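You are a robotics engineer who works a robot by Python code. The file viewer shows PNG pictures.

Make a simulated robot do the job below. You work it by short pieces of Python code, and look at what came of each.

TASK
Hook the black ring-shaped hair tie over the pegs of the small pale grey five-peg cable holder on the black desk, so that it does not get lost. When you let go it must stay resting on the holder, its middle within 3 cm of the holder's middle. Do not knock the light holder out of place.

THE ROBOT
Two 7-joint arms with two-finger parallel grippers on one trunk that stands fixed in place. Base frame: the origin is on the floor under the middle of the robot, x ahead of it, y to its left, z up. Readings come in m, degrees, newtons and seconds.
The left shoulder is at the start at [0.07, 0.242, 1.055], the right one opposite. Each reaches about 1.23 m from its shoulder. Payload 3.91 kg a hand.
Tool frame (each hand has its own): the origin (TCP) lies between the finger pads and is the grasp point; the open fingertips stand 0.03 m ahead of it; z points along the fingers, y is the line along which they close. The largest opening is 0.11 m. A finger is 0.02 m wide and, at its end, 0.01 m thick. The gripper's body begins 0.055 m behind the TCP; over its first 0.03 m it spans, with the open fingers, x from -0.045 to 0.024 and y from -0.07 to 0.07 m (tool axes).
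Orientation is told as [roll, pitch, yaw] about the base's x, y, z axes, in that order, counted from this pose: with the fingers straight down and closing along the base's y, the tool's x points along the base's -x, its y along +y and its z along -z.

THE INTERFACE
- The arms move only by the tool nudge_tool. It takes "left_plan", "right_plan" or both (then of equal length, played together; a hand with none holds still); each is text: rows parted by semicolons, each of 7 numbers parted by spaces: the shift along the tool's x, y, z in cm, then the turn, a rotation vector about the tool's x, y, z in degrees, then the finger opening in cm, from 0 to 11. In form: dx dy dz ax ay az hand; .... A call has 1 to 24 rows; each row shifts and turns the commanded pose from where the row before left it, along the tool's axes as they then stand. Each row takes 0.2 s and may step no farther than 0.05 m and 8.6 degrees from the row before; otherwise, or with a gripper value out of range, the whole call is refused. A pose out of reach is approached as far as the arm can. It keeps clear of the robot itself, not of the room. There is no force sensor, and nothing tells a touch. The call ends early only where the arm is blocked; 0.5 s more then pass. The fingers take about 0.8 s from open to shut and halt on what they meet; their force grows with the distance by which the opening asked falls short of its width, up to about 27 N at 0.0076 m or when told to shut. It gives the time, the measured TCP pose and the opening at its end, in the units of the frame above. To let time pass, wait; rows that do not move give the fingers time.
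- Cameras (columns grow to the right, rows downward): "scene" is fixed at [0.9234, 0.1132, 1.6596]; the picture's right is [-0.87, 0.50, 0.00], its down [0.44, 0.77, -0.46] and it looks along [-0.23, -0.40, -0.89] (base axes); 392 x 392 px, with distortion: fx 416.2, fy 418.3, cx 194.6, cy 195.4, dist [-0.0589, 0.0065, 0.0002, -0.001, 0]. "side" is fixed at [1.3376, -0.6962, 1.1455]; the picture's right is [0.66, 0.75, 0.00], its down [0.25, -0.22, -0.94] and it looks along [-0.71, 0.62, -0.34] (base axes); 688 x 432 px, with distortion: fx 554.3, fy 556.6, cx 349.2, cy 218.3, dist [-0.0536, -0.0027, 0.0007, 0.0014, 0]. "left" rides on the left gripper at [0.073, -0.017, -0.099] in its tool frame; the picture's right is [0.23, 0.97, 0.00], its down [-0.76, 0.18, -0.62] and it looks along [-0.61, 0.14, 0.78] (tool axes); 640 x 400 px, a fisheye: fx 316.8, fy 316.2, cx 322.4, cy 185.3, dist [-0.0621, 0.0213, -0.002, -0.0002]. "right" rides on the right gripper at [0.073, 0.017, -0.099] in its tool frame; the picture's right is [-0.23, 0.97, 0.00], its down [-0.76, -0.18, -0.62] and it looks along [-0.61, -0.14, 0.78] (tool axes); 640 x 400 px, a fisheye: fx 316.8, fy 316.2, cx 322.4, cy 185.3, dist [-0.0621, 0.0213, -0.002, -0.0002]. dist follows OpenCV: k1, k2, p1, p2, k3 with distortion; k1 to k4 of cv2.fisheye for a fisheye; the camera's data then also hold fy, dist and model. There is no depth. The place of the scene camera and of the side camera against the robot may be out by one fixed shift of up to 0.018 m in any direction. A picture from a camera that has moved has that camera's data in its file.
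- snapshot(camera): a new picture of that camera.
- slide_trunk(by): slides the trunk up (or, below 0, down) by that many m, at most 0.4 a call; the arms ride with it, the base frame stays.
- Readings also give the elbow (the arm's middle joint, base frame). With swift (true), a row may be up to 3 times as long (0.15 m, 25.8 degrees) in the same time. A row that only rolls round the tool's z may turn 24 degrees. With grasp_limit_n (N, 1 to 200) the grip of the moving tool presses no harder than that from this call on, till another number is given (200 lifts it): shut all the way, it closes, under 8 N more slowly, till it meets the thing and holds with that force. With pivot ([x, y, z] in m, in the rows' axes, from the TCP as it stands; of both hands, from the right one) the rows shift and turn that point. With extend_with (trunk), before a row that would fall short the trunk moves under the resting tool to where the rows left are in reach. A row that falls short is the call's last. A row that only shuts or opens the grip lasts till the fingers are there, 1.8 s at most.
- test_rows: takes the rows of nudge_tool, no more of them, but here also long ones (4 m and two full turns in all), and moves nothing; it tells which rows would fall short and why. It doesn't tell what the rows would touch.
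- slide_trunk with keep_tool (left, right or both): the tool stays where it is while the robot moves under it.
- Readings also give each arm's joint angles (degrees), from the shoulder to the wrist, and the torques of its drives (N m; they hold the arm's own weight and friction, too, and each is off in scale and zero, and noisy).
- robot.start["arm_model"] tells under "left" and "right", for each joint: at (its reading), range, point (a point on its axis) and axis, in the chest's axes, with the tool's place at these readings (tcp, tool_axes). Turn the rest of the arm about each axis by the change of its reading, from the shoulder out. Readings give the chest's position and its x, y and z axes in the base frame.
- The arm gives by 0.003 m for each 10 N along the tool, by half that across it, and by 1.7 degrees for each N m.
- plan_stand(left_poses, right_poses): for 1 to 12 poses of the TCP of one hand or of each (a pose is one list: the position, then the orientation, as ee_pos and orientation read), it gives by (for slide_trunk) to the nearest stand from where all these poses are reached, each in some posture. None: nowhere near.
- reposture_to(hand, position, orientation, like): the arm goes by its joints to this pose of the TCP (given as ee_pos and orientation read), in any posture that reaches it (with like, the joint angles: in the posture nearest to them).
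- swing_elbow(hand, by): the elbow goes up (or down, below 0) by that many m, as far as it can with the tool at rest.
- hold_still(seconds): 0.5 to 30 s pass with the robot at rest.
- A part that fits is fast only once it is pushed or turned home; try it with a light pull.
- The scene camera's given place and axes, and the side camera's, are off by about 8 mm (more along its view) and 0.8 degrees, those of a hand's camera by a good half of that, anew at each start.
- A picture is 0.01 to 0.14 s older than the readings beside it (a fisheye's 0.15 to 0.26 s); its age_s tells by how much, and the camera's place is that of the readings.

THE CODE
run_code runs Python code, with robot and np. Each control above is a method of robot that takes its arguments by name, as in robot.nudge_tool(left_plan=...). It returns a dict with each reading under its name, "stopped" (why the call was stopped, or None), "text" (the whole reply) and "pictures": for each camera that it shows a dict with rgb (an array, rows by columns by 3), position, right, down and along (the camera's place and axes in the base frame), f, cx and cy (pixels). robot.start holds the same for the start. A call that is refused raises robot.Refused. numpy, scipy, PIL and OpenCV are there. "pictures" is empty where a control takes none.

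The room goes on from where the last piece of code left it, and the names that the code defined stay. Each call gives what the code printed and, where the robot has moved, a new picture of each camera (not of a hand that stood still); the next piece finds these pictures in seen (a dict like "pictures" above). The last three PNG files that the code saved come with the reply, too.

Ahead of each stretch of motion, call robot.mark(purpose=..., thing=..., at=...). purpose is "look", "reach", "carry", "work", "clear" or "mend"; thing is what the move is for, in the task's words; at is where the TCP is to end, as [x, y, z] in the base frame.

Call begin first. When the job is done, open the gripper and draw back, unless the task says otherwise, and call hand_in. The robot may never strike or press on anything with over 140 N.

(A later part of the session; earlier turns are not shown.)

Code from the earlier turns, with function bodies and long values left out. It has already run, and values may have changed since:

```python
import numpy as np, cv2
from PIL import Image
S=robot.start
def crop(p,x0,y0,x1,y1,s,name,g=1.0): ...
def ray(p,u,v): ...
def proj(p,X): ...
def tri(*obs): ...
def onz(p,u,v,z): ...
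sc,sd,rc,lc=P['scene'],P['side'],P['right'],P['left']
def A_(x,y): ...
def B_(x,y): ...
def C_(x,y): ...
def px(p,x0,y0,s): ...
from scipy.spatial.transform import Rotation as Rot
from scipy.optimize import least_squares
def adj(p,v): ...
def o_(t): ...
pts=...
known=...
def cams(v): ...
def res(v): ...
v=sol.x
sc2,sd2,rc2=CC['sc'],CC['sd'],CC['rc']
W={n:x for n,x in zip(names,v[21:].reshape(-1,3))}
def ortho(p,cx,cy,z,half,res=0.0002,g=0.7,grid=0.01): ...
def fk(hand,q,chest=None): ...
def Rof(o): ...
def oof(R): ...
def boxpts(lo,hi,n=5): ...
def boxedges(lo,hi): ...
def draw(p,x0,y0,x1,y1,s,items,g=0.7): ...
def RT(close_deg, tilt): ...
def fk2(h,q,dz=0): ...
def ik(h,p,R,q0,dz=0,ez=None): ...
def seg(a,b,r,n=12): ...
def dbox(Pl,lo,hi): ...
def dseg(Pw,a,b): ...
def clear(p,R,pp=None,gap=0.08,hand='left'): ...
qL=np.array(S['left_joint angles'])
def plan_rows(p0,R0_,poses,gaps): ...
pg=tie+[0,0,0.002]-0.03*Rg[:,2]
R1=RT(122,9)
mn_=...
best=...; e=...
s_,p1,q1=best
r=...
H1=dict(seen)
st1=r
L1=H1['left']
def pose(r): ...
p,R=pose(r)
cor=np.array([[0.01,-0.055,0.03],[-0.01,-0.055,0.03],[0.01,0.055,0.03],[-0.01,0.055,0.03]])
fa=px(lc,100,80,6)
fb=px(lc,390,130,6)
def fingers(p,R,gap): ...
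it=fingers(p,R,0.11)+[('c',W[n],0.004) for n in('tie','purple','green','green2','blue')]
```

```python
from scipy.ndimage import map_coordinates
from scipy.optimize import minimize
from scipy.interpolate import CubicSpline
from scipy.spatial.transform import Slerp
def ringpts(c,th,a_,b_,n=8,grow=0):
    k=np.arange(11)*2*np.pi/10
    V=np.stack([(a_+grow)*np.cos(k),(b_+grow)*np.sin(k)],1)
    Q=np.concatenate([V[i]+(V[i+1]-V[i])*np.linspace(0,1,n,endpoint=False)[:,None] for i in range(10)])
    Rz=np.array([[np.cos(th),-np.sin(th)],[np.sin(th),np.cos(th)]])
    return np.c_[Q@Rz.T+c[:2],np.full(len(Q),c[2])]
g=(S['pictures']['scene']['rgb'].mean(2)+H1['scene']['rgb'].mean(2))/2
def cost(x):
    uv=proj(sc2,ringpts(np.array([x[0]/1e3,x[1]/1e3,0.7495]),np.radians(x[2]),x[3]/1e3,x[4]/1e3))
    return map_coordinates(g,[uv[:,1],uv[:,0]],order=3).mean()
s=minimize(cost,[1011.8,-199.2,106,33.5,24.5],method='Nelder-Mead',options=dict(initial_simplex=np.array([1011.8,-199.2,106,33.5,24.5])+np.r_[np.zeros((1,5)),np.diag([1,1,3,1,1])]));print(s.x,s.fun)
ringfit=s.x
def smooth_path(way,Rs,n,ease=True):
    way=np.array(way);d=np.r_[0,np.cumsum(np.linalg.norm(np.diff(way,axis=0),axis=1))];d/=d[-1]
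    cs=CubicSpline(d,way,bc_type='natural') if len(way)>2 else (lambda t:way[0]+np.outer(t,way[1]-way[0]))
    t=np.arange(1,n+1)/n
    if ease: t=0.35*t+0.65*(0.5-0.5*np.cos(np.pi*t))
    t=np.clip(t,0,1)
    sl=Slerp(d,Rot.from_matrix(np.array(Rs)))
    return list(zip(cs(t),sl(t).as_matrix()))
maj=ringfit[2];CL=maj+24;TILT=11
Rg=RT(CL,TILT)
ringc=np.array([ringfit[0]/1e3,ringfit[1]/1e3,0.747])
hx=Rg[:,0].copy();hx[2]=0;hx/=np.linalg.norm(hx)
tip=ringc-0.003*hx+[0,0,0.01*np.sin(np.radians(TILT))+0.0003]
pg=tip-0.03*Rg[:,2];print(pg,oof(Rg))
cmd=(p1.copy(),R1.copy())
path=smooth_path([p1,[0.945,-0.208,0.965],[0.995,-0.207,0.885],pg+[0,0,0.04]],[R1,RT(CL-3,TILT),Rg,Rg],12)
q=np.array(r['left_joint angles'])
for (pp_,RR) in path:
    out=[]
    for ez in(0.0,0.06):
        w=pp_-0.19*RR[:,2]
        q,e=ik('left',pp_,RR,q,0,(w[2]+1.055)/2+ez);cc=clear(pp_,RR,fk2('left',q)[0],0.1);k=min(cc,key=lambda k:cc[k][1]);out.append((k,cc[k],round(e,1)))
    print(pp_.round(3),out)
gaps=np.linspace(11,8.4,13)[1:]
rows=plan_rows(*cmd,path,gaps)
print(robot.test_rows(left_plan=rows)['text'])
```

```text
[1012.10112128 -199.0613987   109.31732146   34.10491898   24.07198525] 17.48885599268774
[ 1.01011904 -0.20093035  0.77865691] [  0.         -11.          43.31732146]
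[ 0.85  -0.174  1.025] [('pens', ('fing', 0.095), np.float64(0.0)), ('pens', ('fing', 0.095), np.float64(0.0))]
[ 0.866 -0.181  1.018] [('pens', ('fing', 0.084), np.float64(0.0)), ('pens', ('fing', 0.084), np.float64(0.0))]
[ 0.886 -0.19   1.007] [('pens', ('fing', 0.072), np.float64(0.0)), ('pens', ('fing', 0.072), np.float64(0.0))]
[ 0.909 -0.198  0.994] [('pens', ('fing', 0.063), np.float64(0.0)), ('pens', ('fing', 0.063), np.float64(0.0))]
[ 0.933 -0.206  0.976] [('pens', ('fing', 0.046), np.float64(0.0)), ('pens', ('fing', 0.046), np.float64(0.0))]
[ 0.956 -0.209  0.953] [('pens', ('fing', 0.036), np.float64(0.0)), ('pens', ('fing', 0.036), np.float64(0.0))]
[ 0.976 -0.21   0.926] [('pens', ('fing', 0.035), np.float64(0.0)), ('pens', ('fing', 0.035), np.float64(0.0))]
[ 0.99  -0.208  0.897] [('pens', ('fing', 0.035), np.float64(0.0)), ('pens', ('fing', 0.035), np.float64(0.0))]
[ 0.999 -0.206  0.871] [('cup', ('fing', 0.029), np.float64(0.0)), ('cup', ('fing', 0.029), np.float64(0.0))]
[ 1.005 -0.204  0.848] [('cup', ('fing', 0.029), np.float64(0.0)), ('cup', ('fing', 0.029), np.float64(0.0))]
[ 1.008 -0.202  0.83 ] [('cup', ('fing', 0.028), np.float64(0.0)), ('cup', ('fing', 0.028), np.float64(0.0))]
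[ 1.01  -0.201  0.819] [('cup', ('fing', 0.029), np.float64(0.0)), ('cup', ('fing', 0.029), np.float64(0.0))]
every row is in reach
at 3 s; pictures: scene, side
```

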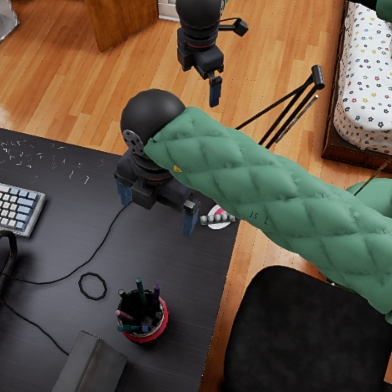

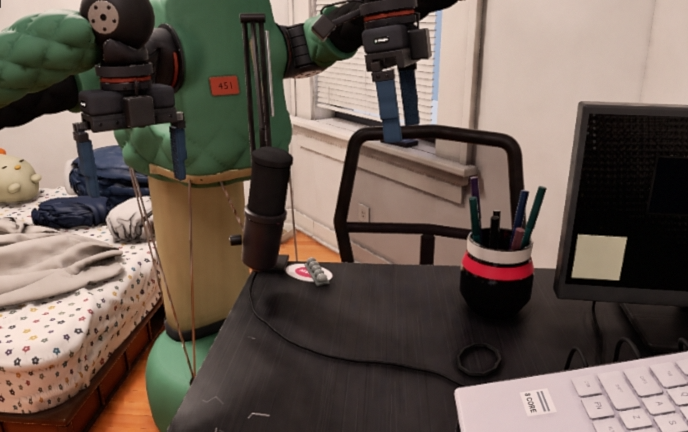

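```python
robot.mark(purpose='reach',thing='black hair tie',at=[float(x) for x in pg.round(3)])
r=robot.nudge_tool(left_plan=rows);cmd=path[-1];print(r['text']);print(cmd[0],oof(cmd[1]))
```

```text
time_s: 6.5
left_ee_pos: [1.0091, -0.2011, 0.8189]
left_orientation: [0.3, -11.3, 43.3]
left_finger_gap: 0.0842
left_joint angles: [93.8, -12.0, -109.5, 33.7, 97.6, -81.3, 88.7]
left_joint torques: [61.57, 0.15, 10.59, -7.27, -0.26, -0.49, -0.24]
left_elbow: [0.5905, 0.0994, 1.0696]
right_ee_pos: [0.6061, -0.4355, 0.9545]
right_orientation: [0.1, 0.0, 0.0]
right_finger_gap: 0.1102
right_joint angles: [59.7, 71.7, -42.4, 122.6, -88.3, 110.4, -132.7]
right_joint torques: [35.1, 13.58, 17.41, 1.7, -0.6, -0.12, -0.24]
right_elbow: [0.25, -0.7466, 0.978]
left joints allow a turn about the tool's z of: [250.0, -80.0]
trunk travel left (down, up): [-0.5, 0.44]
chest position: [0.0103, -0.006, 1.0508]
chest axes: [[1.0, 0.0, -0.0098], [0.0001, 1.0, 0.0053], [0.0098, -0.0053, 0.9999]]
[ 1.01011904 -0.20093035  0.81865691] [  0.         -11.          43.31732146]
at 6 s; pictures: scene, left, side
```

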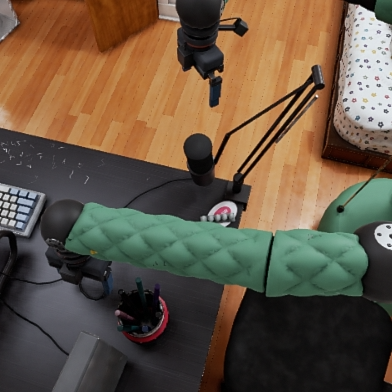

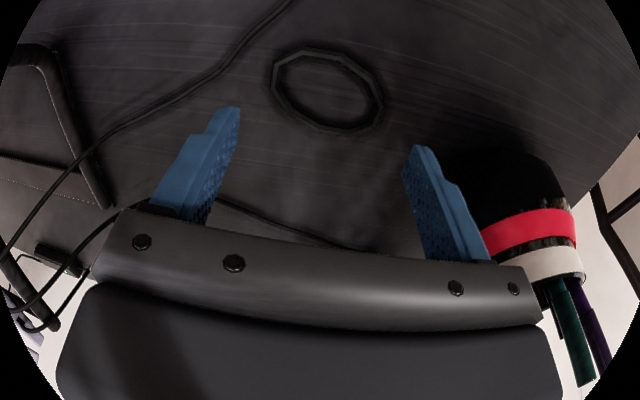

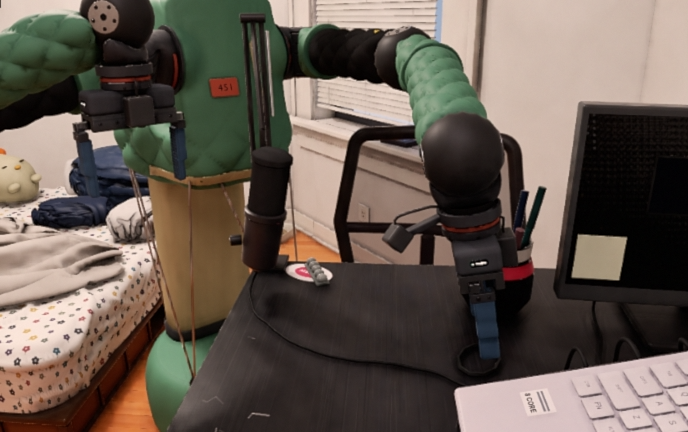

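```python
H2=dict(seen);st2=r;L2=H2['left']
p,R=pose(r)
print('cam in tool',R.T@(L2['position']-p),R.T@L2['right'],R.T@L2['down'],R.T@L2['along'])
def ringline(c,th=None,a_=None,b_=None,grow=0):
    Q=ringpts(np.array(c),np.radians(ringfit[2] if th is None else th),a_ or ringfit[3]/1e3,b_ or ringfit[4]/1e3,4,grow);return np.r_[Q,Q[:1]]
rc0=[ringfit[0]/1e3,ringfit[1]/1e3,0.7495]
it=fingers(p,R,r['left_finger_gap'])+[('l',ringline(rc0),(255,0,0))]
Image.fromarray(draw(L2,200,20,450,200,5,it,0.5)).save('a.png')
crop(L2,255,30,400,150,8,'b.png',0.45)
Image.fromarray(draw(sd2|{'rgb':H2['side']['rgb']},440,290,530,390,9,it,0.55)).save('c.png')
```

```text
cam in tool [ 0.07336776 -0.01761354 -0.09806898] [ 0.22721006  0.97385193 -0.00104092] [-0.76389508  0.17743111 -0.62044252] [-0.60399624  0.1416875   0.78429254]
at 6 s; pictures: a.png, b.png, c.png
```

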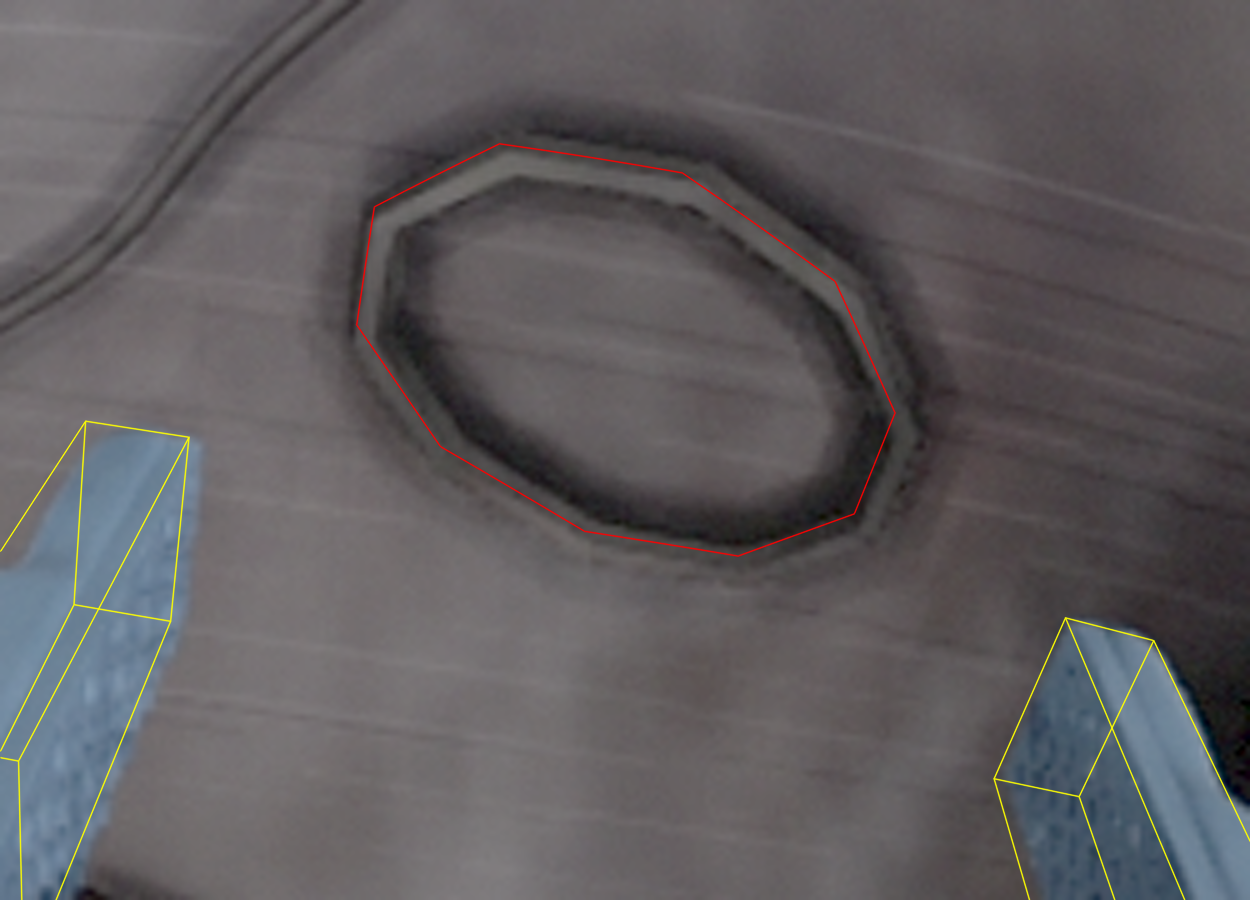

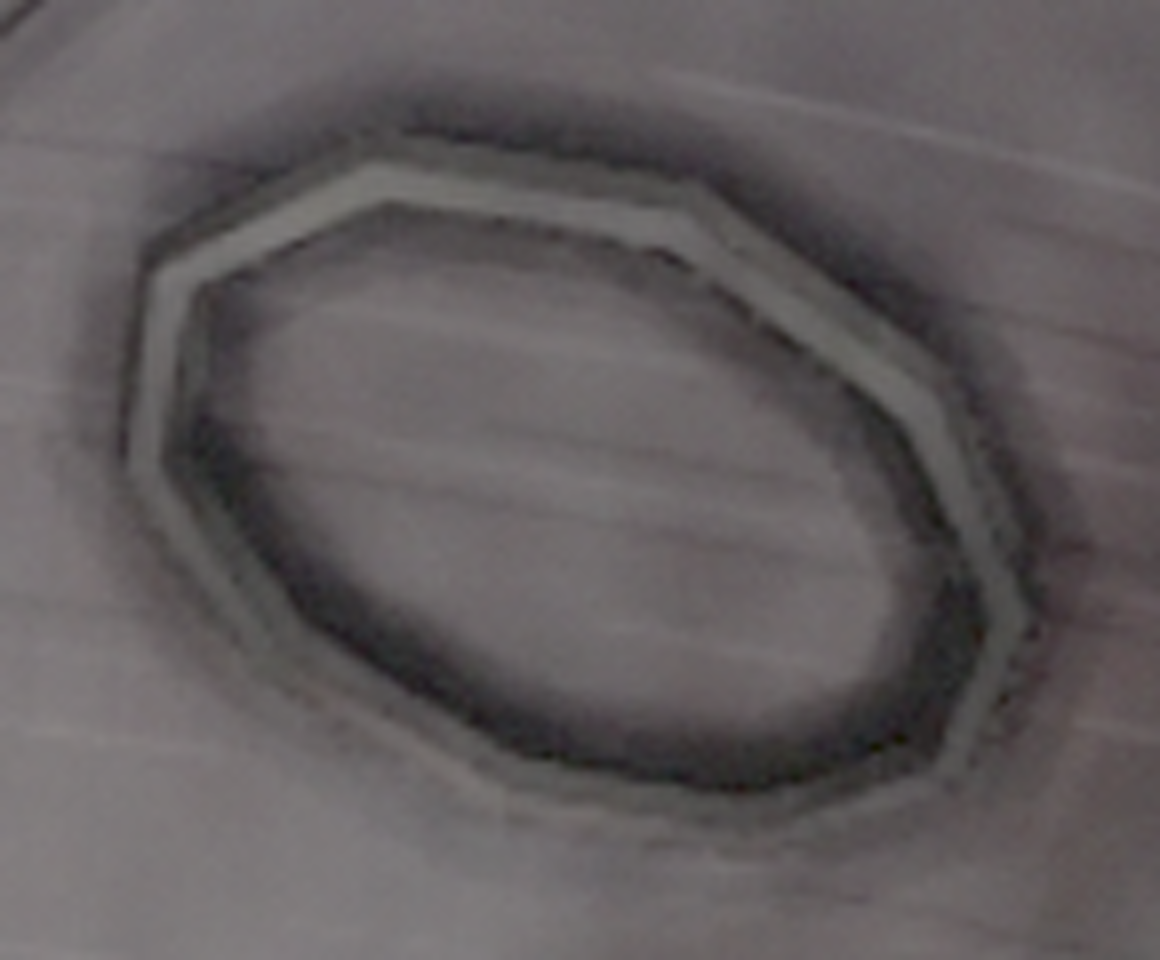

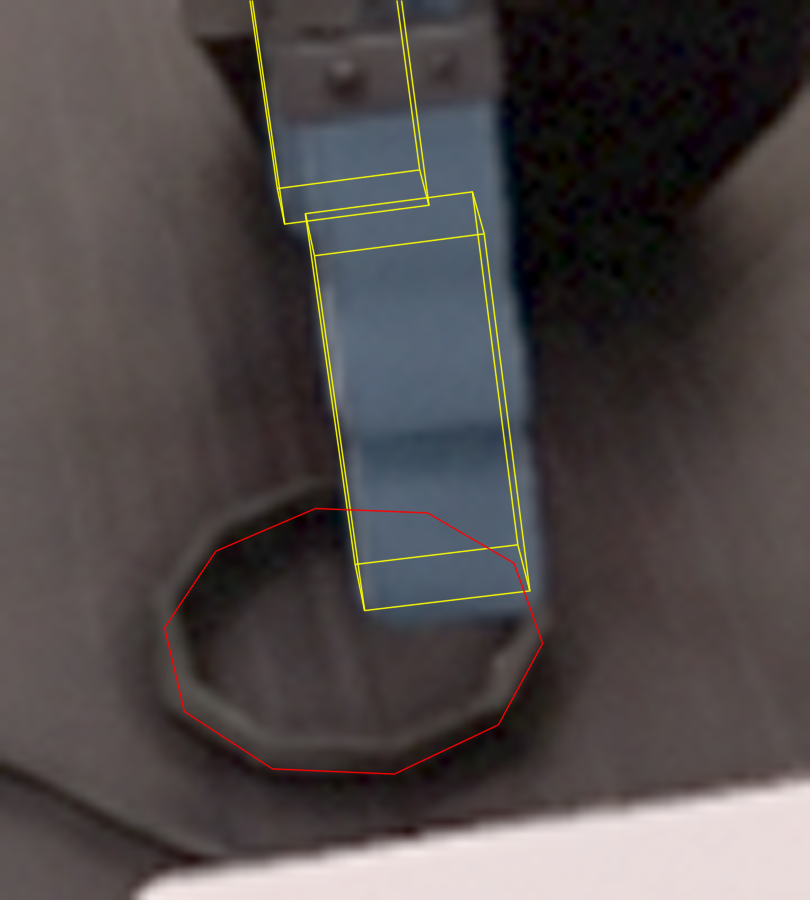

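```python
crop(L2,195,90,275,170,12,'a.png',0.7);crop(L2,385,130,465,210,12,'b.png',0.7)
Image.fromarray(ortho(L2,1.012,-0.2,0.7525,0.05,res=0.0001,g=.45)).save('c.png')
for hh,st in((H1,st1),(H2,st2),(S['pictures'],S)):
    p,R=pose(st);Lc=hh['left']
    print(R.T@(Lc['position']-p),Rot.from_matrix(R.T@np.c_[Lc['right'],Lc['down'],Lc['along']]).as_rotvec(degrees=True))
```

```text
[ 0.07338456 -0.01935341 -0.09800006] [-32.56941491 -25.72262462  73.57880176]
[ 0.07336776 -0.01761354 -0.09806898] [-32.37608133 -25.61390632  73.82078757]
[ 0.0721     -0.01892963 -0.09763319] [-32.48368164 -25.80909798  73.74345356]
at 6 s; pictures: a.png, b.png, c.png
```

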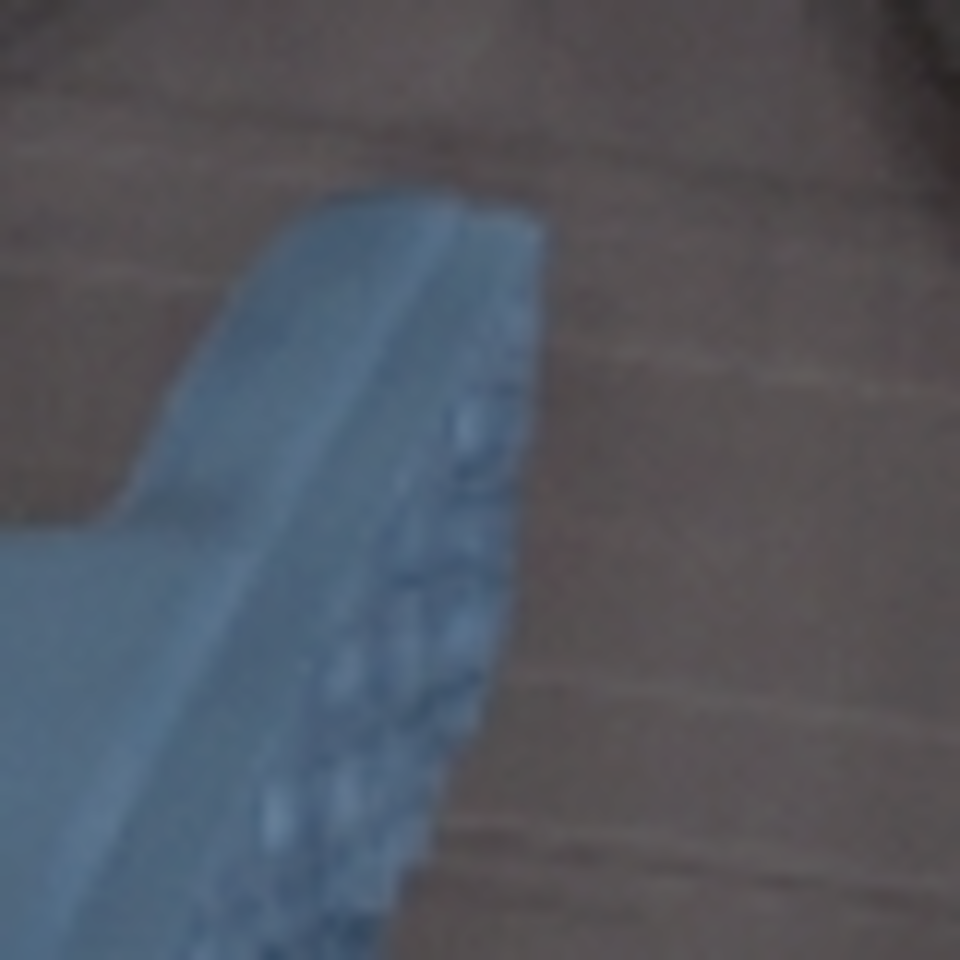

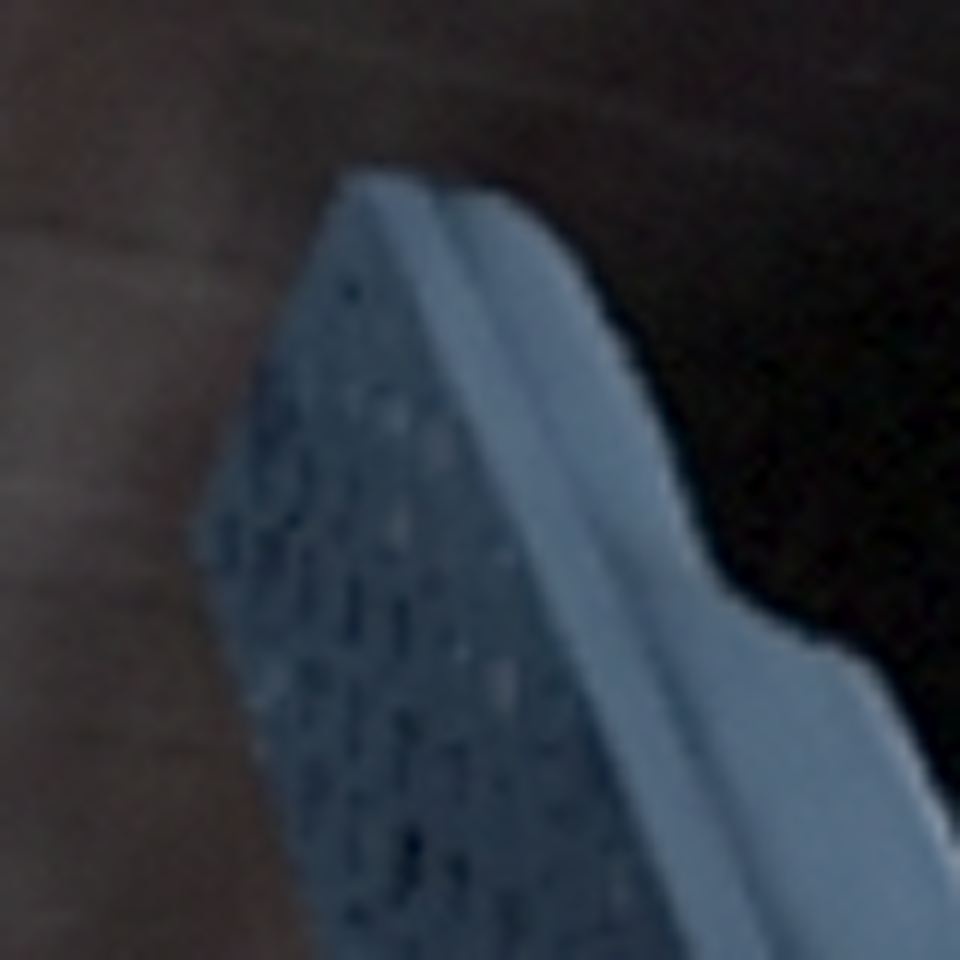

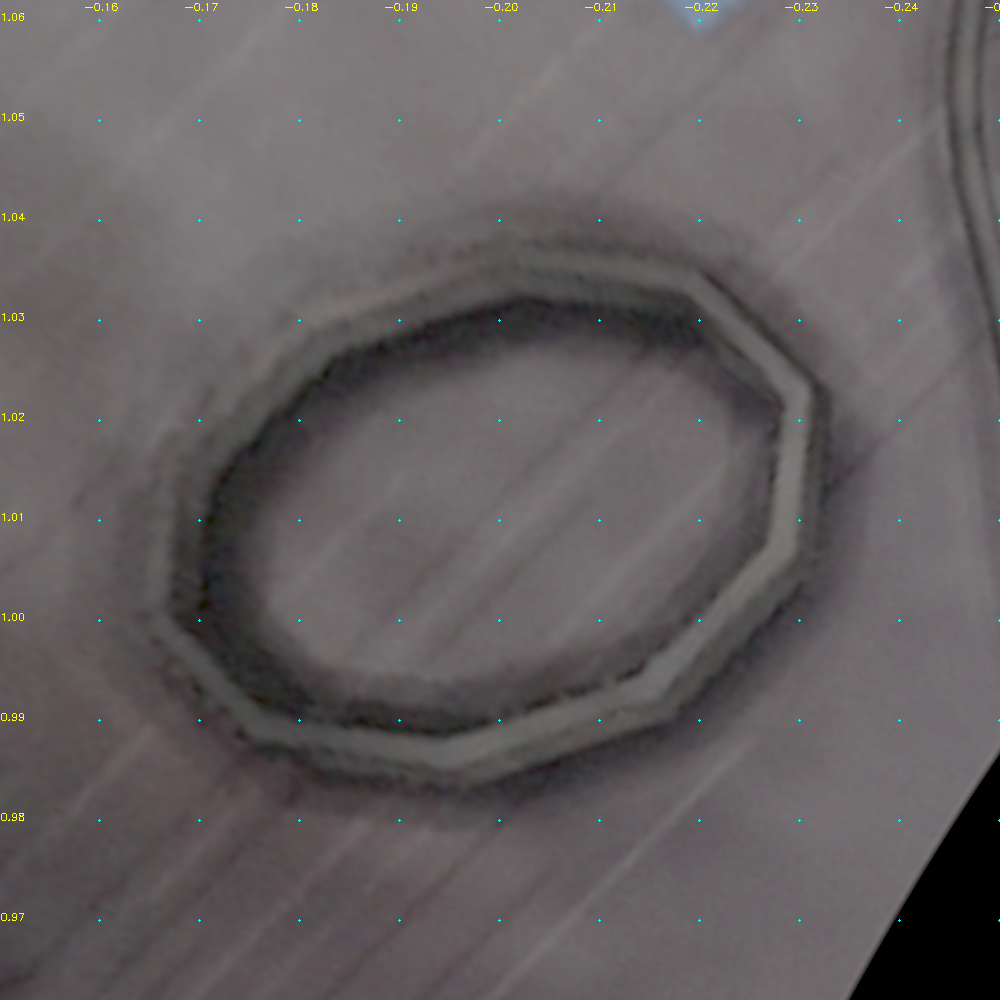

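```python
camR=Rot.from_rotvec([-32.47,-25.71,73.71],degrees=True).as_matrix();camp=np.array([0.073,-0.0180,-0.0982])
def handcam(img,p,R,m=np.zeros(6)):
    q=dict(img);C=R@Rot.from_rotvec(m[3:]).as_matrix()@camR
    q['position']=p+R@(camp+m[:3]);q['right'],q['down'],q['along']=C.T;return q
def uvc(x0,y0,s,L): return np.array([[x0+(x+.5)/s-.5,y0+(y+.5)/s-.5] for x,y in L])
# order: vertex 0 = +major end, counter-clockwise from above
vL=uvc(255,30,8,[(950,772),(1008,615),(922,405),(680,230),(378,184),(172,280),(145,462),(268,655),(505,795),(760,838)])
vS=uvc(440,325,12,[(570,238),(430,228),(300,283),(222,385),(232,495),(370,580),(530,575),(668,492),(722,398),(688,305)])
print(proj(L2,ringpts(np.array(rc0),np.radians(109.3),.034,.024,1)).round(0).tolist(),vL.round(0).tolist())
print(proj(sd2,ringpts(np.array(rc0),np.radians(109.3),.034,.024,1)).round(0).tolist(),vS.round(0).tolist())
```

```text
[[370.0, 122.0], [378.0, 102.0], [366.0, 76.0], [336.0, 54.0], [300.0, 48.0], [275.0, 61.0], [271.0, 84.0], [288.0, 109.0], [316.0, 126.0], [347.0, 131.0]] [[373.0, 126.0], [381.0, 106.0], [370.0, 80.0], [340.0, 58.0], [302.0, 53.0], [276.0, 65.0], [273.0, 87.0], [288.0, 111.0], [318.0, 129.0], [350.0, 134.0]]
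[[487.0, 347.0], [475.0, 346.0], [464.0, 351.0], [458.0, 359.0], [460.0, 369.0], [470.0, 375.0], [483.0, 375.0], [495.0, 370.0], [500.0, 361.0], [497.0, 352.0]] [[487.0, 344.0], [475.0, 344.0], [465.0, 348.0], [458.0, 357.0], [459.0, 366.0], [470.0, 373.0], [484.0, 372.0], [495.0, 366.0], [500.0, 358.0], [497.0, 350.0]]
at 6 s; pictures: none, as the robot has not moved
```

```python
f110=np.array([fa(687,147)[1:],fa(676,358)[1:],fb(283,116)[1:],fb(197,293)[1:]])
f84=np.r_[uvc(195,90,12,[(548,215),(507,665)]),uvc(385,130,12,[(345,168),(188,540)])]
l1=px(L1,170,40,4)
L1obs={'purple':l1(757,572)[1:],'green':l1(574,492)[1:],'green2':l1(582,787)[1:],'blue':l1(726,708)[1:]}
L2obs={}
sdp=px(sd,350,40,7);sdq=px(sd,440,290,9)
pts2={k:v_ for k,v_ in pts.items() if k!='tie'};pts2['clamp']=pts['clamp'][:2]
names2=list(pts2)
P1m,P2m=pose(st1),pose(st2)
P1c=(0.5*(P1m[0]+p1),P1m[1]);P2c=(0.5*(P2m[0]+cmd[0]),Slerp([0,1],Rot.from_matrix([P2m[1],cmd[1]]))(0.5).as_matrix())
def pert(P_,d): return P_[0]+d[:3],Rot.from_rotvec(d[3:]).as_matrix()@P_[1]
def res2(v):
    C=cams(v);m=v[21:27];Pa=pert(P1c,v[27:33]);Pb=pert(P2c,v[33:39]);rg=v[39:45];fw,fl=v[45:47];X=v[47:].reshape(-1,3);r=[]
    La=handcam(L1,*Pa,m);Lb=handcam(L2,*Pb,m);L0=handcam(L1,np.zeros(3),np.eye(3),m)
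    for n,x in zip(names2,X):
        for t in pts2[n]:
            k,u,w=o_(t);r+=list((proj(C[k],x)[0]-[u,w])/0.6)
        if n in L1obs: r+=list((proj(La,x)[0]-L1obs[n])/0.8)
    for i,(x,t) in enumerate(known[:5]):
        k,u,w=o_(t);r+=list((proj(C[k],x)[0]-[u,w])/1.2)
    n0=len(r)
    V=ringpts(rg[:3],rg[3],rg[4],rg[5],1)
    r+=list(((proj(Lb,V)-vL)/0.7).ravel())+list(((proj(C['sd'],V)-vS)/0.9).ravel())
    r+=list((proj(C['sc'],rg[:3]-[0,0,0.002])[0]-proj(sc2,rc0)[0])/0.25)
    r+=list((proj(La,rg[:3]-[0,0,0.002])[0]-l1(230,163)[1:])/0.6)
    for gp,ob in((0.11,f110),(0.0842,f84)):
        cor=np.array([[fw,-gp/2,fl],[-fw,-gp/2,fl],[fw,gp/2,fl],[-fw,gp/2,fl]])
        r+=list(((proj(L0,cor)-ob)/0.6).ravel())
    # finger tip seen from the side camera
    r+=list((proj(C['sd'],Pb[0]+Pb[1]@[0,-0.0421-0.007,fl])[0]-sdq(455,620)[1:])/0.7)
    r+=list((proj(C['sd'],Pa[0]+Pa[1]@[0,-0.055-0.007,fl])[0]-sdp(303,714)[1:])/0.7)
    r+=list(v[0:3]/.006)+list(v[3:6]/.01)+list(v[6:9]/.006)+list(v[9:12]/.01)+list(v[12:15]/.003)+list(v[15:18]/.006)+list(v[18:21]/.008)
    r+=list(m[:3]/.003)+list(m[3:]/.006)+list(v[27:30]/.0007)+list(v[30:33]/.003)+list(v[33:36]/.0007)+list(v[36:39]/.003)+[(fw-.01)/.0005,(fl-.03)/.0007]
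    return np.array(r)
v0=np.r_[v[:21],np.zeros(18),1.012,-0.199,0.752,np.radians(109),.034,.024,.01,.03,np.array([W[n] for n in names2]).ravel()]
sol2=least_squares(res2,v0,loss='soft_l1',x_scale=0.003)
w2=sol2.x;cov=np.linalg.inv(sol2.jac.T@sol2.jac);sg=np.sqrt(np.diag(cov))
print('mount',w2[21:27].round(4));print('poses',w2[27:39].round(4));print('ring',w2[39:45].round(4),np.degrees(w2[42]),sg[39:45].round(4),w2[45:47])
print(res2(w2).round(1))
for n,x in zip(names2,w2[47:].reshape(-1,3)): print(n,x.round(4))
```

```text
mount [ 0.0019 -0.0004 -0.0001  0.0016 -0.0056  0.0059]
poses [ 0.0001 -0.0002 -0.0001 -0.0015 -0.0012  0.0001 -0.0001  0.0001 -0.0002
  0.0018  0.0001  0.0001]
ring [ 1.0115 -0.2001  0.7552  1.8961  0.0335  0.0235] 108.63613976435646 [0.0007 0.0008 0.0012 0.0068 0.0003 0.0003] [0.00981047 0.03033628]
[ 0.2 -0.7  0.4  0.2  0.3  0.  -0.1  0.1  0.   0.1  0.2  0.  -0.1  0.1
 -0.2 -0.   0.1 -0.1 -0.   0.2 -0.1 -0.1  0.5  0.5 -0.2 -0.2 -0.5 -0.
 -0.6 -0.3 -0.4  0.5  0.5  0.6  0.3 -0.2  0.5 -0.4 -0.2 -0.6 -0.4 -0.5
  0.6 -0.1  0.6 -0.4  0.3 -0.  -0.1  0.1 -0.2  0.   0.1 -0.1 -0.1 -0.1
 -0.   0.7 -0.4 -0.4 -0.   0.3 -0.2 -0.2  0.  -0.2  0.1  0.1  0.1 -0.9
  0.5  0.3 -0.1  0.1 -0.1 -0.  -0.7  0.5  0.6  0.1 -0.1  0.2  0.   0.7
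 -0.9  0.3 -0.9  0.5  0.8  0.  -0.6 -0.1 -1.1 -0.4  0.1 -1.2  0.5 -0.8
  0.   0.4  2.   1.   1.   0.5 -0.5  0.3  0.3 -0.1 -0.4  0.2 -0.5  0.2
  0.4 -0.   1.7 -0.1 -0.6 -1.  -0.6  0.2 -0.7  2.  -0.1  0.9 -0.3 -0.2
 -0.   0.3 -0.7  0.4 -0.2 -0.4 -0.2  0.2 -0.4  0.1 -0.9  0.9  0.3  0.7
  0.1 -2.4  1.4 -0.4  0.1 -0.1  0.2 -2.1  0.3 -0.1  0.5  0.1 -1.1  0.1
 -0.9  0.1 -0.3  0.2  0.3 -0.2 -0.1  0.   1.7 -0.5 -0.2 -0.2 -0.4 -0.7
  0.2  0.3 -0.9  0.6 -0.1 -0.   0.3 -0.9  1.   0.1 -0.3 -0.1 -0.5 -0.4
  0.  -0.1  0.2 -0.4  0.6  0.   0.  -0.4  0.5]
peg5 [ 0.7226 -0.2142  0.7625]
peg1 [ 0.6616 -0.1878  0.7599]
peg2 [ 0.6772 -0.1947  0.7598]
peg3 [ 0.6923 -0.2013  0.7598]
mictop [ 0.6998 -0.279   0.9597]
purple [ 0.8966 -0.0803  0.9325]
green [ 0.9203 -0.1115  0.9155]
green2 [ 0.9831 -0.049   0.9324]
blue [ 0.9475 -0.031   0.9148]
clamp [ 0.579  -0.2321  0.7571]
scratch [ 0.7853 -0.3796  0.751 ]
boomA [ 0.519  -0.2097  1.1418]
boomB [ 0.5366 -0.1749  1.1424]
spring [ 0.5388 -0.1732  1.1209]
knee [ 0.6461 -0.258   0.9854]
moncorner [ 1.0227 -0.0439  1.0466]
at 6 s; pictures: none, as the robot has not moved
```

```python
CC=cams(w2);sc3,sd3=CC['sc'],CC['sd'];mount=w2[21:27]
W3={n:x for n,x in zip(names2,w2[47:].reshape(-1,3))}
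ringc=np.array([1.0115,-0.2001,0.7497])
tip=ringc-0.003*hx+[0,0,0.01*np.sin(np.radians(TILT))]
pg=tip-0.0302*Rg[:,2];print(pg)
path=smooth_path([cmd[0],pg],[cmd[1],Rg],5)
q=np.array(r['left_joint angles'])
q,e=ik('left',pg,Rg,q,0,1.04);print(clear(pg,Rg,fk2('left',q)[0],0.078))
rows=plan_rows(*cmd,path,[8.0,7.8,7.8,7.8,7.8])
robot.mark(purpose='reach',thing='black hair tie',at=[float(x) for x in pg.round(3)])
r=robot.nudge_tool(left_plan=rows);cmd=path[-1];print(r['text']);print(cmd[0],oof(cmd[1]))
```

```text
[ 1.00949015 -0.20199513  0.78125323]
{'pens': ('fore', 0.029), 'cup': ('body', 0.038), 'mic': ('fore', 0.152), 'boom': ('fore', 0.192), 'monitor': ('body', 0.114)}
time_s: 7.8
left_ee_pos: [1.0104, -0.2022, 0.782]
left_orientation: [0.4, -11.1, 43.3]
left_finger_gap: 0.0781
left_joint angles: [91.2, -12.5, -109.3, 32.4, 95.8, -80.0, 88.6]
left_joint torques: [57.89, 0.94, 8.88, -5.18, -0.28, -0.4, -0.32]
left_elbow: [0.5903, 0.0911, 1.0483]
right_ee_pos: [0.6061, -0.4357, 0.9544]
right_orientation: [0.1, 0.0, 0.0]
right_finger_gap: 0.1102
right_joint angles: [59.7, 71.7, -42.4, 122.6, -88.3, 110.4, -132.7]
right_joint torques: [36.82, 12.5, 17.44, 1.75, -0.45, -0.03, -0.17]
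right_elbow: [0.25, -0.7466, 0.978]
left joints allow a turn about the tool's z of: [250.0, -80.0]
trunk travel left (down, up): [-0.5, 0.44]
chest position: [0.0103, -0.0062, 1.0508]
chest axes: [[1.0, 0.0001, -0.0098], [0.0, 1.0, 0.0055], [0.0098, -0.0055, 0.9999]]
[ 1.00949015 -0.20199513  0.78125323] [  0.         -11.          43.31732146]
at 8 s; pictures: scene, left, side
```

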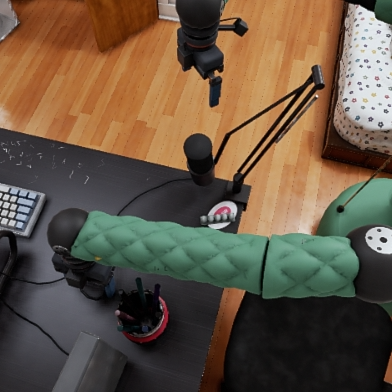

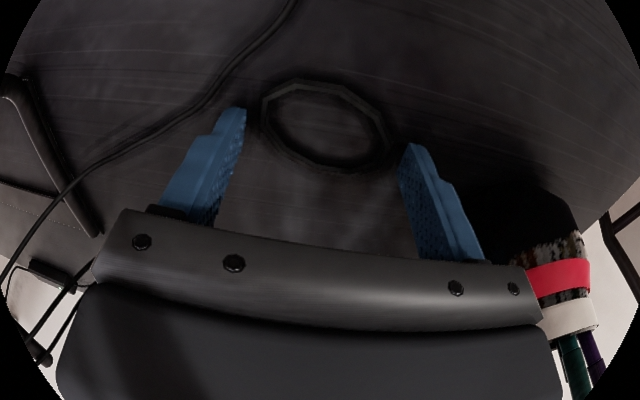

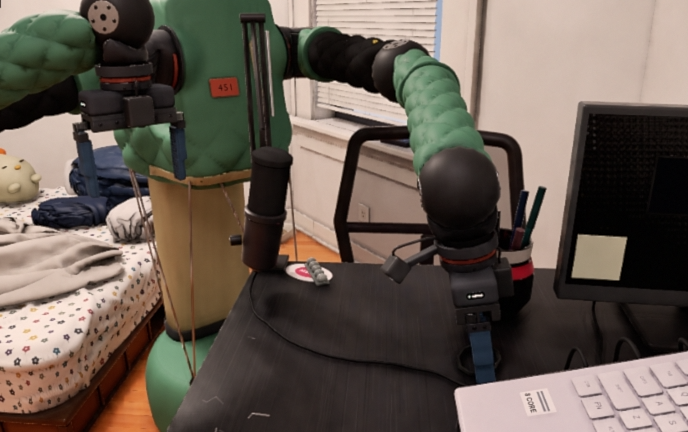

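```python
H3=dict(seen);st3=r
p,R=pose(r);L3=handcam(H3['left'],p,R,mount)
rg=w2[39:45].copy()
def rl(rg,dz=0,grow=0):
    Q=ringpts(rg[:3]+[0,0,dz],rg[3],rg[4],rg[5],4,grow);return np.r_[Q,Q[:1]]
it=fingers(p,R,r['left_finger_gap'])+[('l',rl(rg),(255,0,0))]
Image.fromarray(draw(L3,215,60,435,200,6,it,0.45)).save('a.png')
crop(L3,245,65,405,190,8,'b.png',0.4)
```

```text
at 8 s; pictures: a.png, b.png
```

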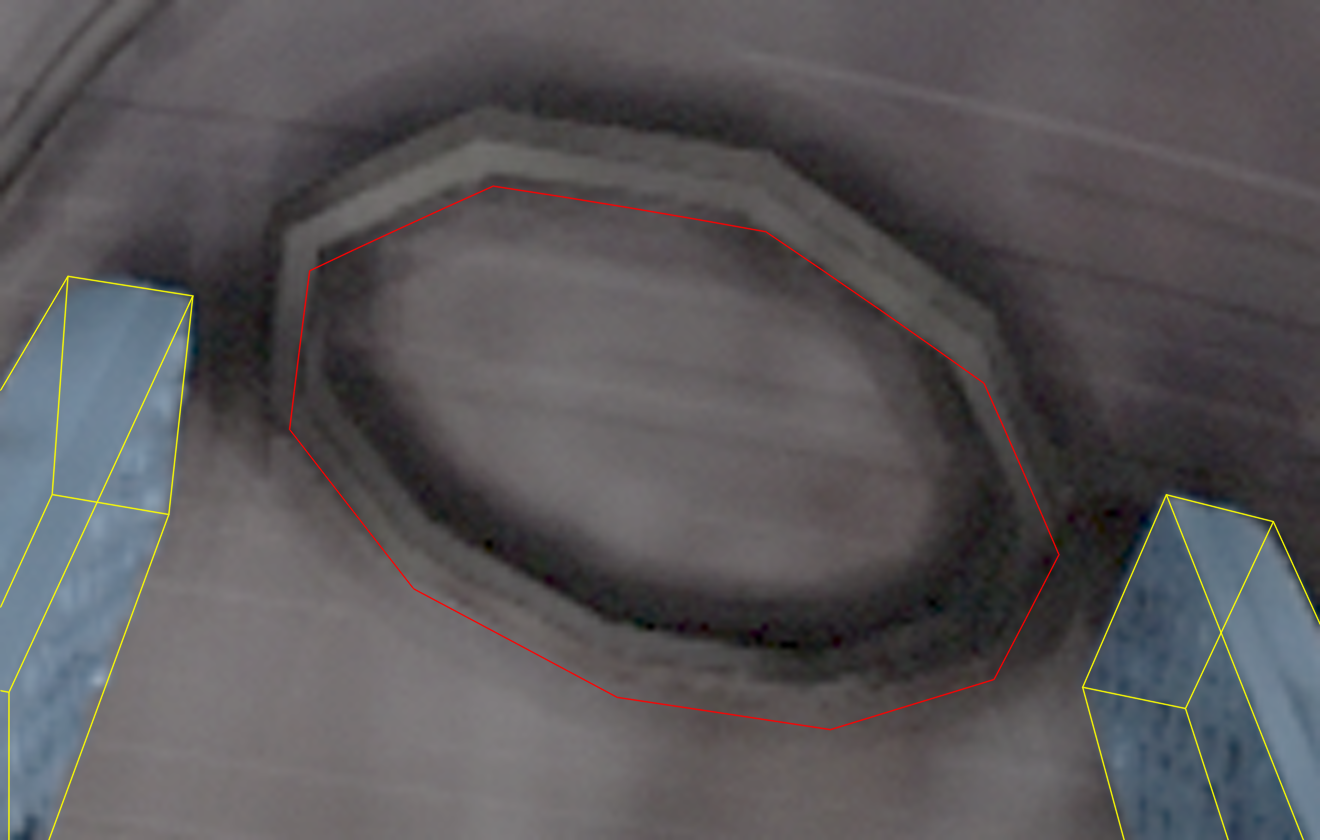

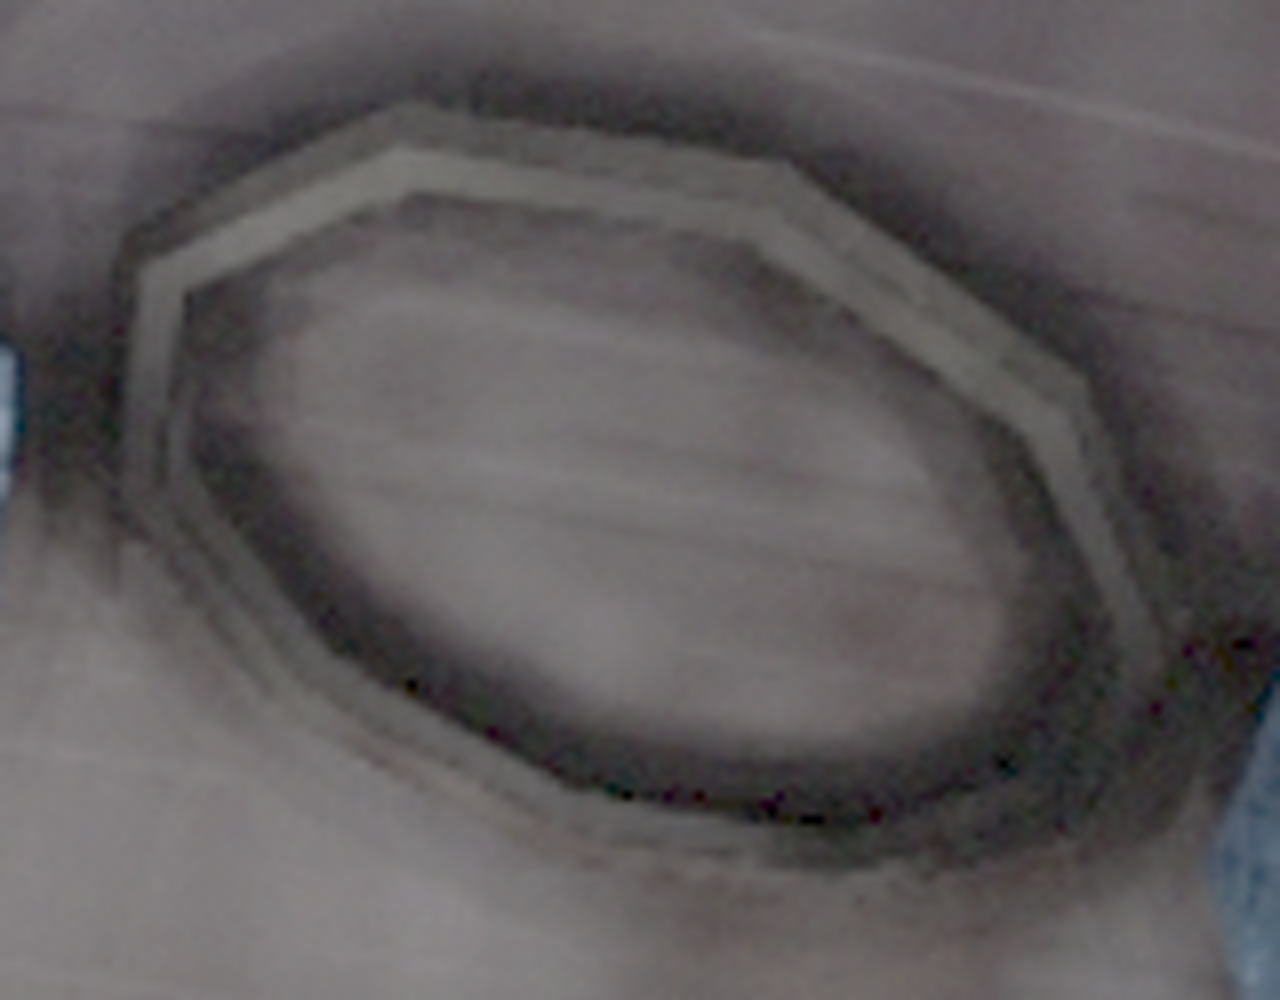

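```python
robot.mark(purpose='reach',thing='black hair tie',at=[float(x) for x in pg.round(3)])
r=robot.nudge_tool(left_plan='0 0 0 0 0 0 6.0',grasp_limit_n=10);print(r['text'])
H4=r['pictures'];st4=r
p,R=pose(r);L4=handcam(H4['left'],p,R,mount)
it=fingers(p,R,r['left_finger_gap'])
Image.fromarray(draw(L4,215,60,435,200,6,it,0.45)).save('a.png')
```

```text
time_s: 9.5
left_ee_pos: [1.0104, -0.2026, 0.7818]
left_orientation: [0.1, -11.1, 43.5]
left_finger_gap: 0.067
left_joint angles: [91.2, -12.4, -109.2, 32.6, 95.8, -79.7, 88.9]
left_joint torques: [57.71, -1.36, 10.73, -4.99, -0.28, -0.15, -0.48]
left_elbow: [0.5911, 0.0908, 1.0474]
right_ee_pos: [0.6061, -0.4356, 0.9543]
right_orientation: [0.1, 0.0, 0.0]
right_finger_gap: 0.1102
right_joint angles: [59.7, 71.6, -42.4, 122.5, -88.4, 110.4, -132.8]
right_joint torques: [36.71, 13.2, 17.02, 1.89, -0.48, 0.02, -0.12]
right_elbow: [0.25, -0.7466, 0.978]
left joints allow a turn about the tool's z of: [250.0, -80.0]
trunk travel left (down, up): [-0.5, 0.44]
chest position: [0.01, -0.006, 1.0508]
chest axes: [[1.0, 0.0001, -0.0095], [0.0, 1.0, 0.0053], [0.0095, -0.0053, 0.9999]]
Traceback (most recent call last):
  File "code21", line 5, in <module>
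    p,R=pose(r);L4=handcam(H4['left'],p,R,mount)
                           ~~^^^^^^^^
KeyError: 'left'
at 9 s; pictures: scene, left, side
```

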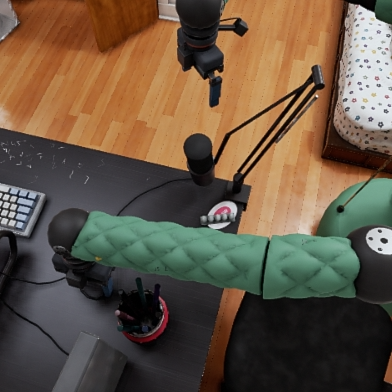

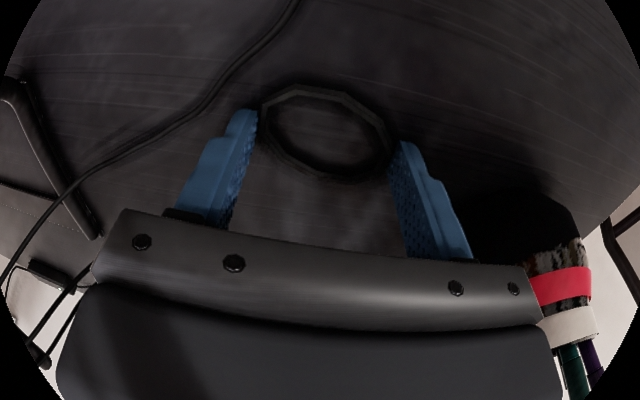

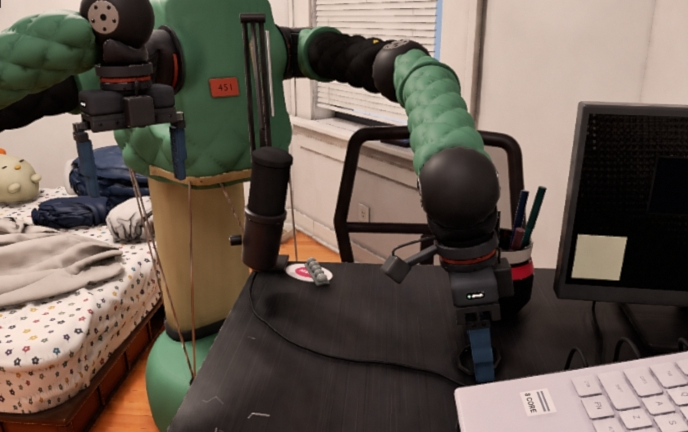

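```python
H4=dict(seen)
p,R=pose(st4);L4=handcam(H4['left'],p,R,mount)
it=fingers(p,R,r['left_finger_gap'])+[('l',rl(rg),(255,0,0))]
Image.fromarray(draw(L4,215,60,435,200,6,it,0.45)).save('a.png')
# ring in the tool frame
ringT=R.T@(rg[:3]-[0,0,0.0025]-p);ringR=R.T@Rot.from_euler('z',rg[3]).as_matrix();print(ringT)
h1,h5=W3['peg1'],W3['peg5'];hs=(h5-h1)*[1,1,0];print(np.linalg.norm(hs)/4,np.degrees(np.arctan2(hs[1],hs[0])));hs/=np.linalg.norm(hs);ht=np.array([-hs[1],hs[0],0])
hc=(h1+h5)/2;hc[2]=0.75;hang=np.degrees(np.arctan2(hs[1],hs[0]));print(hc)
CLp=hang+(CL-np.degrees(rg[3]));Rp=RT(CLp,TILT);print(CLp,oof(Rp))
pp_place=hc+0.0083*hs+[0,0,0.016]-Rp@ringT;print(pp_place)
hover=pp_place+[0,0.004,0.028]
way=[cmd[0],cmd[0]+[-0.006,-0.008,0.035],[0.955,-0.235,0.865],[0.87,-0.225,0.875],[0.79,-0.19,0.865],[0.73,-0.186,0.85],hover]
ang=[CL,CL,CL-12,CL-55,CLp+22,CLp+3,CLp]
path=smooth_path(way,[RT(a_,TILT) for a_ in ang],22)
q=np.array(r['left_joint angles']);prev=cmd
for (pp_,RR) in path:
    w=pp_-0.19*RR[:,2];out=[]
    for ez in(0.0,0.06):
        q,e=ik('left',pp_,RR,q,0,(w[2]+1.055)/2+ez);cc=clear(pp_,RR,fk2('left',q)[0],0.067);k=min(cc,key=lambda k:cc[k][1]);out.append((k,cc[k]))
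    print(pp_.round(3),oof(RR).round(0),round(np.linalg.norm(pp_-prev[0]),3),round(np.degrees(Rot.from_matrix(prev[1].T@RR).magnitude()),1),out);prev=(pp_,RR)
```

```text
[0.00309864 0.00099698 0.02905419]
0.016616033960455474 -23.441084901052044
[ 0.69208367 -0.20098777  0.75      ]
1.2400967912786527 [  0.         -11.         -88.75990321]
[ 0.69864777 -0.20180962  0.79511164]
[ 1.009 -0.203  0.789] [  0. -11.  43.] 0.008 0.0 [('pens', ('fore', 0.025)), ('cup', ('body', 0.039))]
[ 1.008 -0.205  0.798] [  0. -11.  43.] 0.01 0.0 [('pens', ('fore', 0.032)), ('cup', ('body', 0.042))]
[ 1.005 -0.208  0.81 ] [  0. -11.  43.] 0.012 0.0 [('pens', ('fore', 0.041)), ('pens', ('body', 0.046))]
[ 1.    -0.213  0.824] [  0. -11.  42.] 0.015 1.4 [('pens', ('body', 0.047)), ('pens', ('body', 0.047))]
[ 0.992 -0.219  0.837] [ -0. -11.  39.] 0.017 2.8 [('pens', ('body', 0.049)), ('pens', ('body', 0.049))]
[ 0.979 -0.226  0.85 ] [  0. -11.  36.] 0.02 3.1 [('pens', ('body', 0.056)), ('pens', ('body', 0.056))]
[ 0.962 -0.233  0.861] [  0. -11.  33.] 0.021 3.4 [('cup', ('fing', 0.063)), ('cup', ('fing', 0.063))]
[ 0.942 -0.237  0.87 ] [  0. -11.  24.] 0.022 8.2 [('cup', ('fing', 0.064)), ('cup', ('fing', 0.064))]
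[ 0.919 -0.237  0.874] [ -0. -11.  13.] 0.023 11.5 [('pens', ('body', 0.066)), ('pens', ('body', 0.066))]
[ 0.895 -0.233  0.876] [ -0. -11.   1.] 0.024 11.9 [('mic', ('cam', 0.051)), ('mic', ('cam', 0.051))]
[ 0.871 -0.226  0.875] [ -0. -11. -11.] 0.025 12.1 [('mic', ('cam', 0.041)), ('mic', ('cam', 0.041))]
[ 0.849 -0.216  0.873] [  0. -11. -26.] 0.024 15.0 [('mic', ('cam', 0.056)), ('mic', ('cam', 0.056))]
[ 0.828 -0.205  0.87 ] [  0. -11. -41.] 0.024 14.9 [('mic', ('body', 0.052)), ('mic', ('body', 0.052))]
[ 0.807 -0.196  0.867] [  0. -11. -55.] 0.023 14.5 [('mic', ('body', 0.047)), ('mic', ('body', 0.047))]
[ 0.786 -0.189  0.865] [  0. -11. -68.] 0.022 12.6 [('mic', ('body', 0.041)), ('mic', ('body', 0.041))]
[ 0.766 -0.185  0.861] [  0. -11. -74.] 0.021 6.3 [('mic', ('body', 0.041)), ('mic', ('body', 0.041))]
[ 0.747 -0.184  0.857] [  0. -11. -80.] 0.019 5.8 [('mic', ('body', 0.043)), ('mic', ('body', 0.043))]
[ 0.732 -0.186  0.851] [ -0. -11. -85.] 0.017 5.2 [('mic', ('body', 0.036)), ('mic', ('body', 0.036))]
[ 0.72  -0.189  0.843] [  0. -11. -87.] 0.015 1.5 [('mic', ('body', 0.032)), ('mic', ('body', 0.032))]
[ 0.711 -0.192  0.835] [  0. -11. -88.] 0.012 0.9 [('mic', ('body', 0.028)), ('mic', ('body', 0.028))]
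[ 0.704 -0.195  0.828] [  0. -11. -88.] 0.01 0.7 [('mic', ('body', 0.026)), ('mic', ('body', 0.026))]
[ 0.699 -0.198  0.823] [  0. -11. -89.] 0.008 0.5 [('mic', ('body', 0.024)), ('mic', ('body', 0.024))]
at 9 s; pictures: a.png
```

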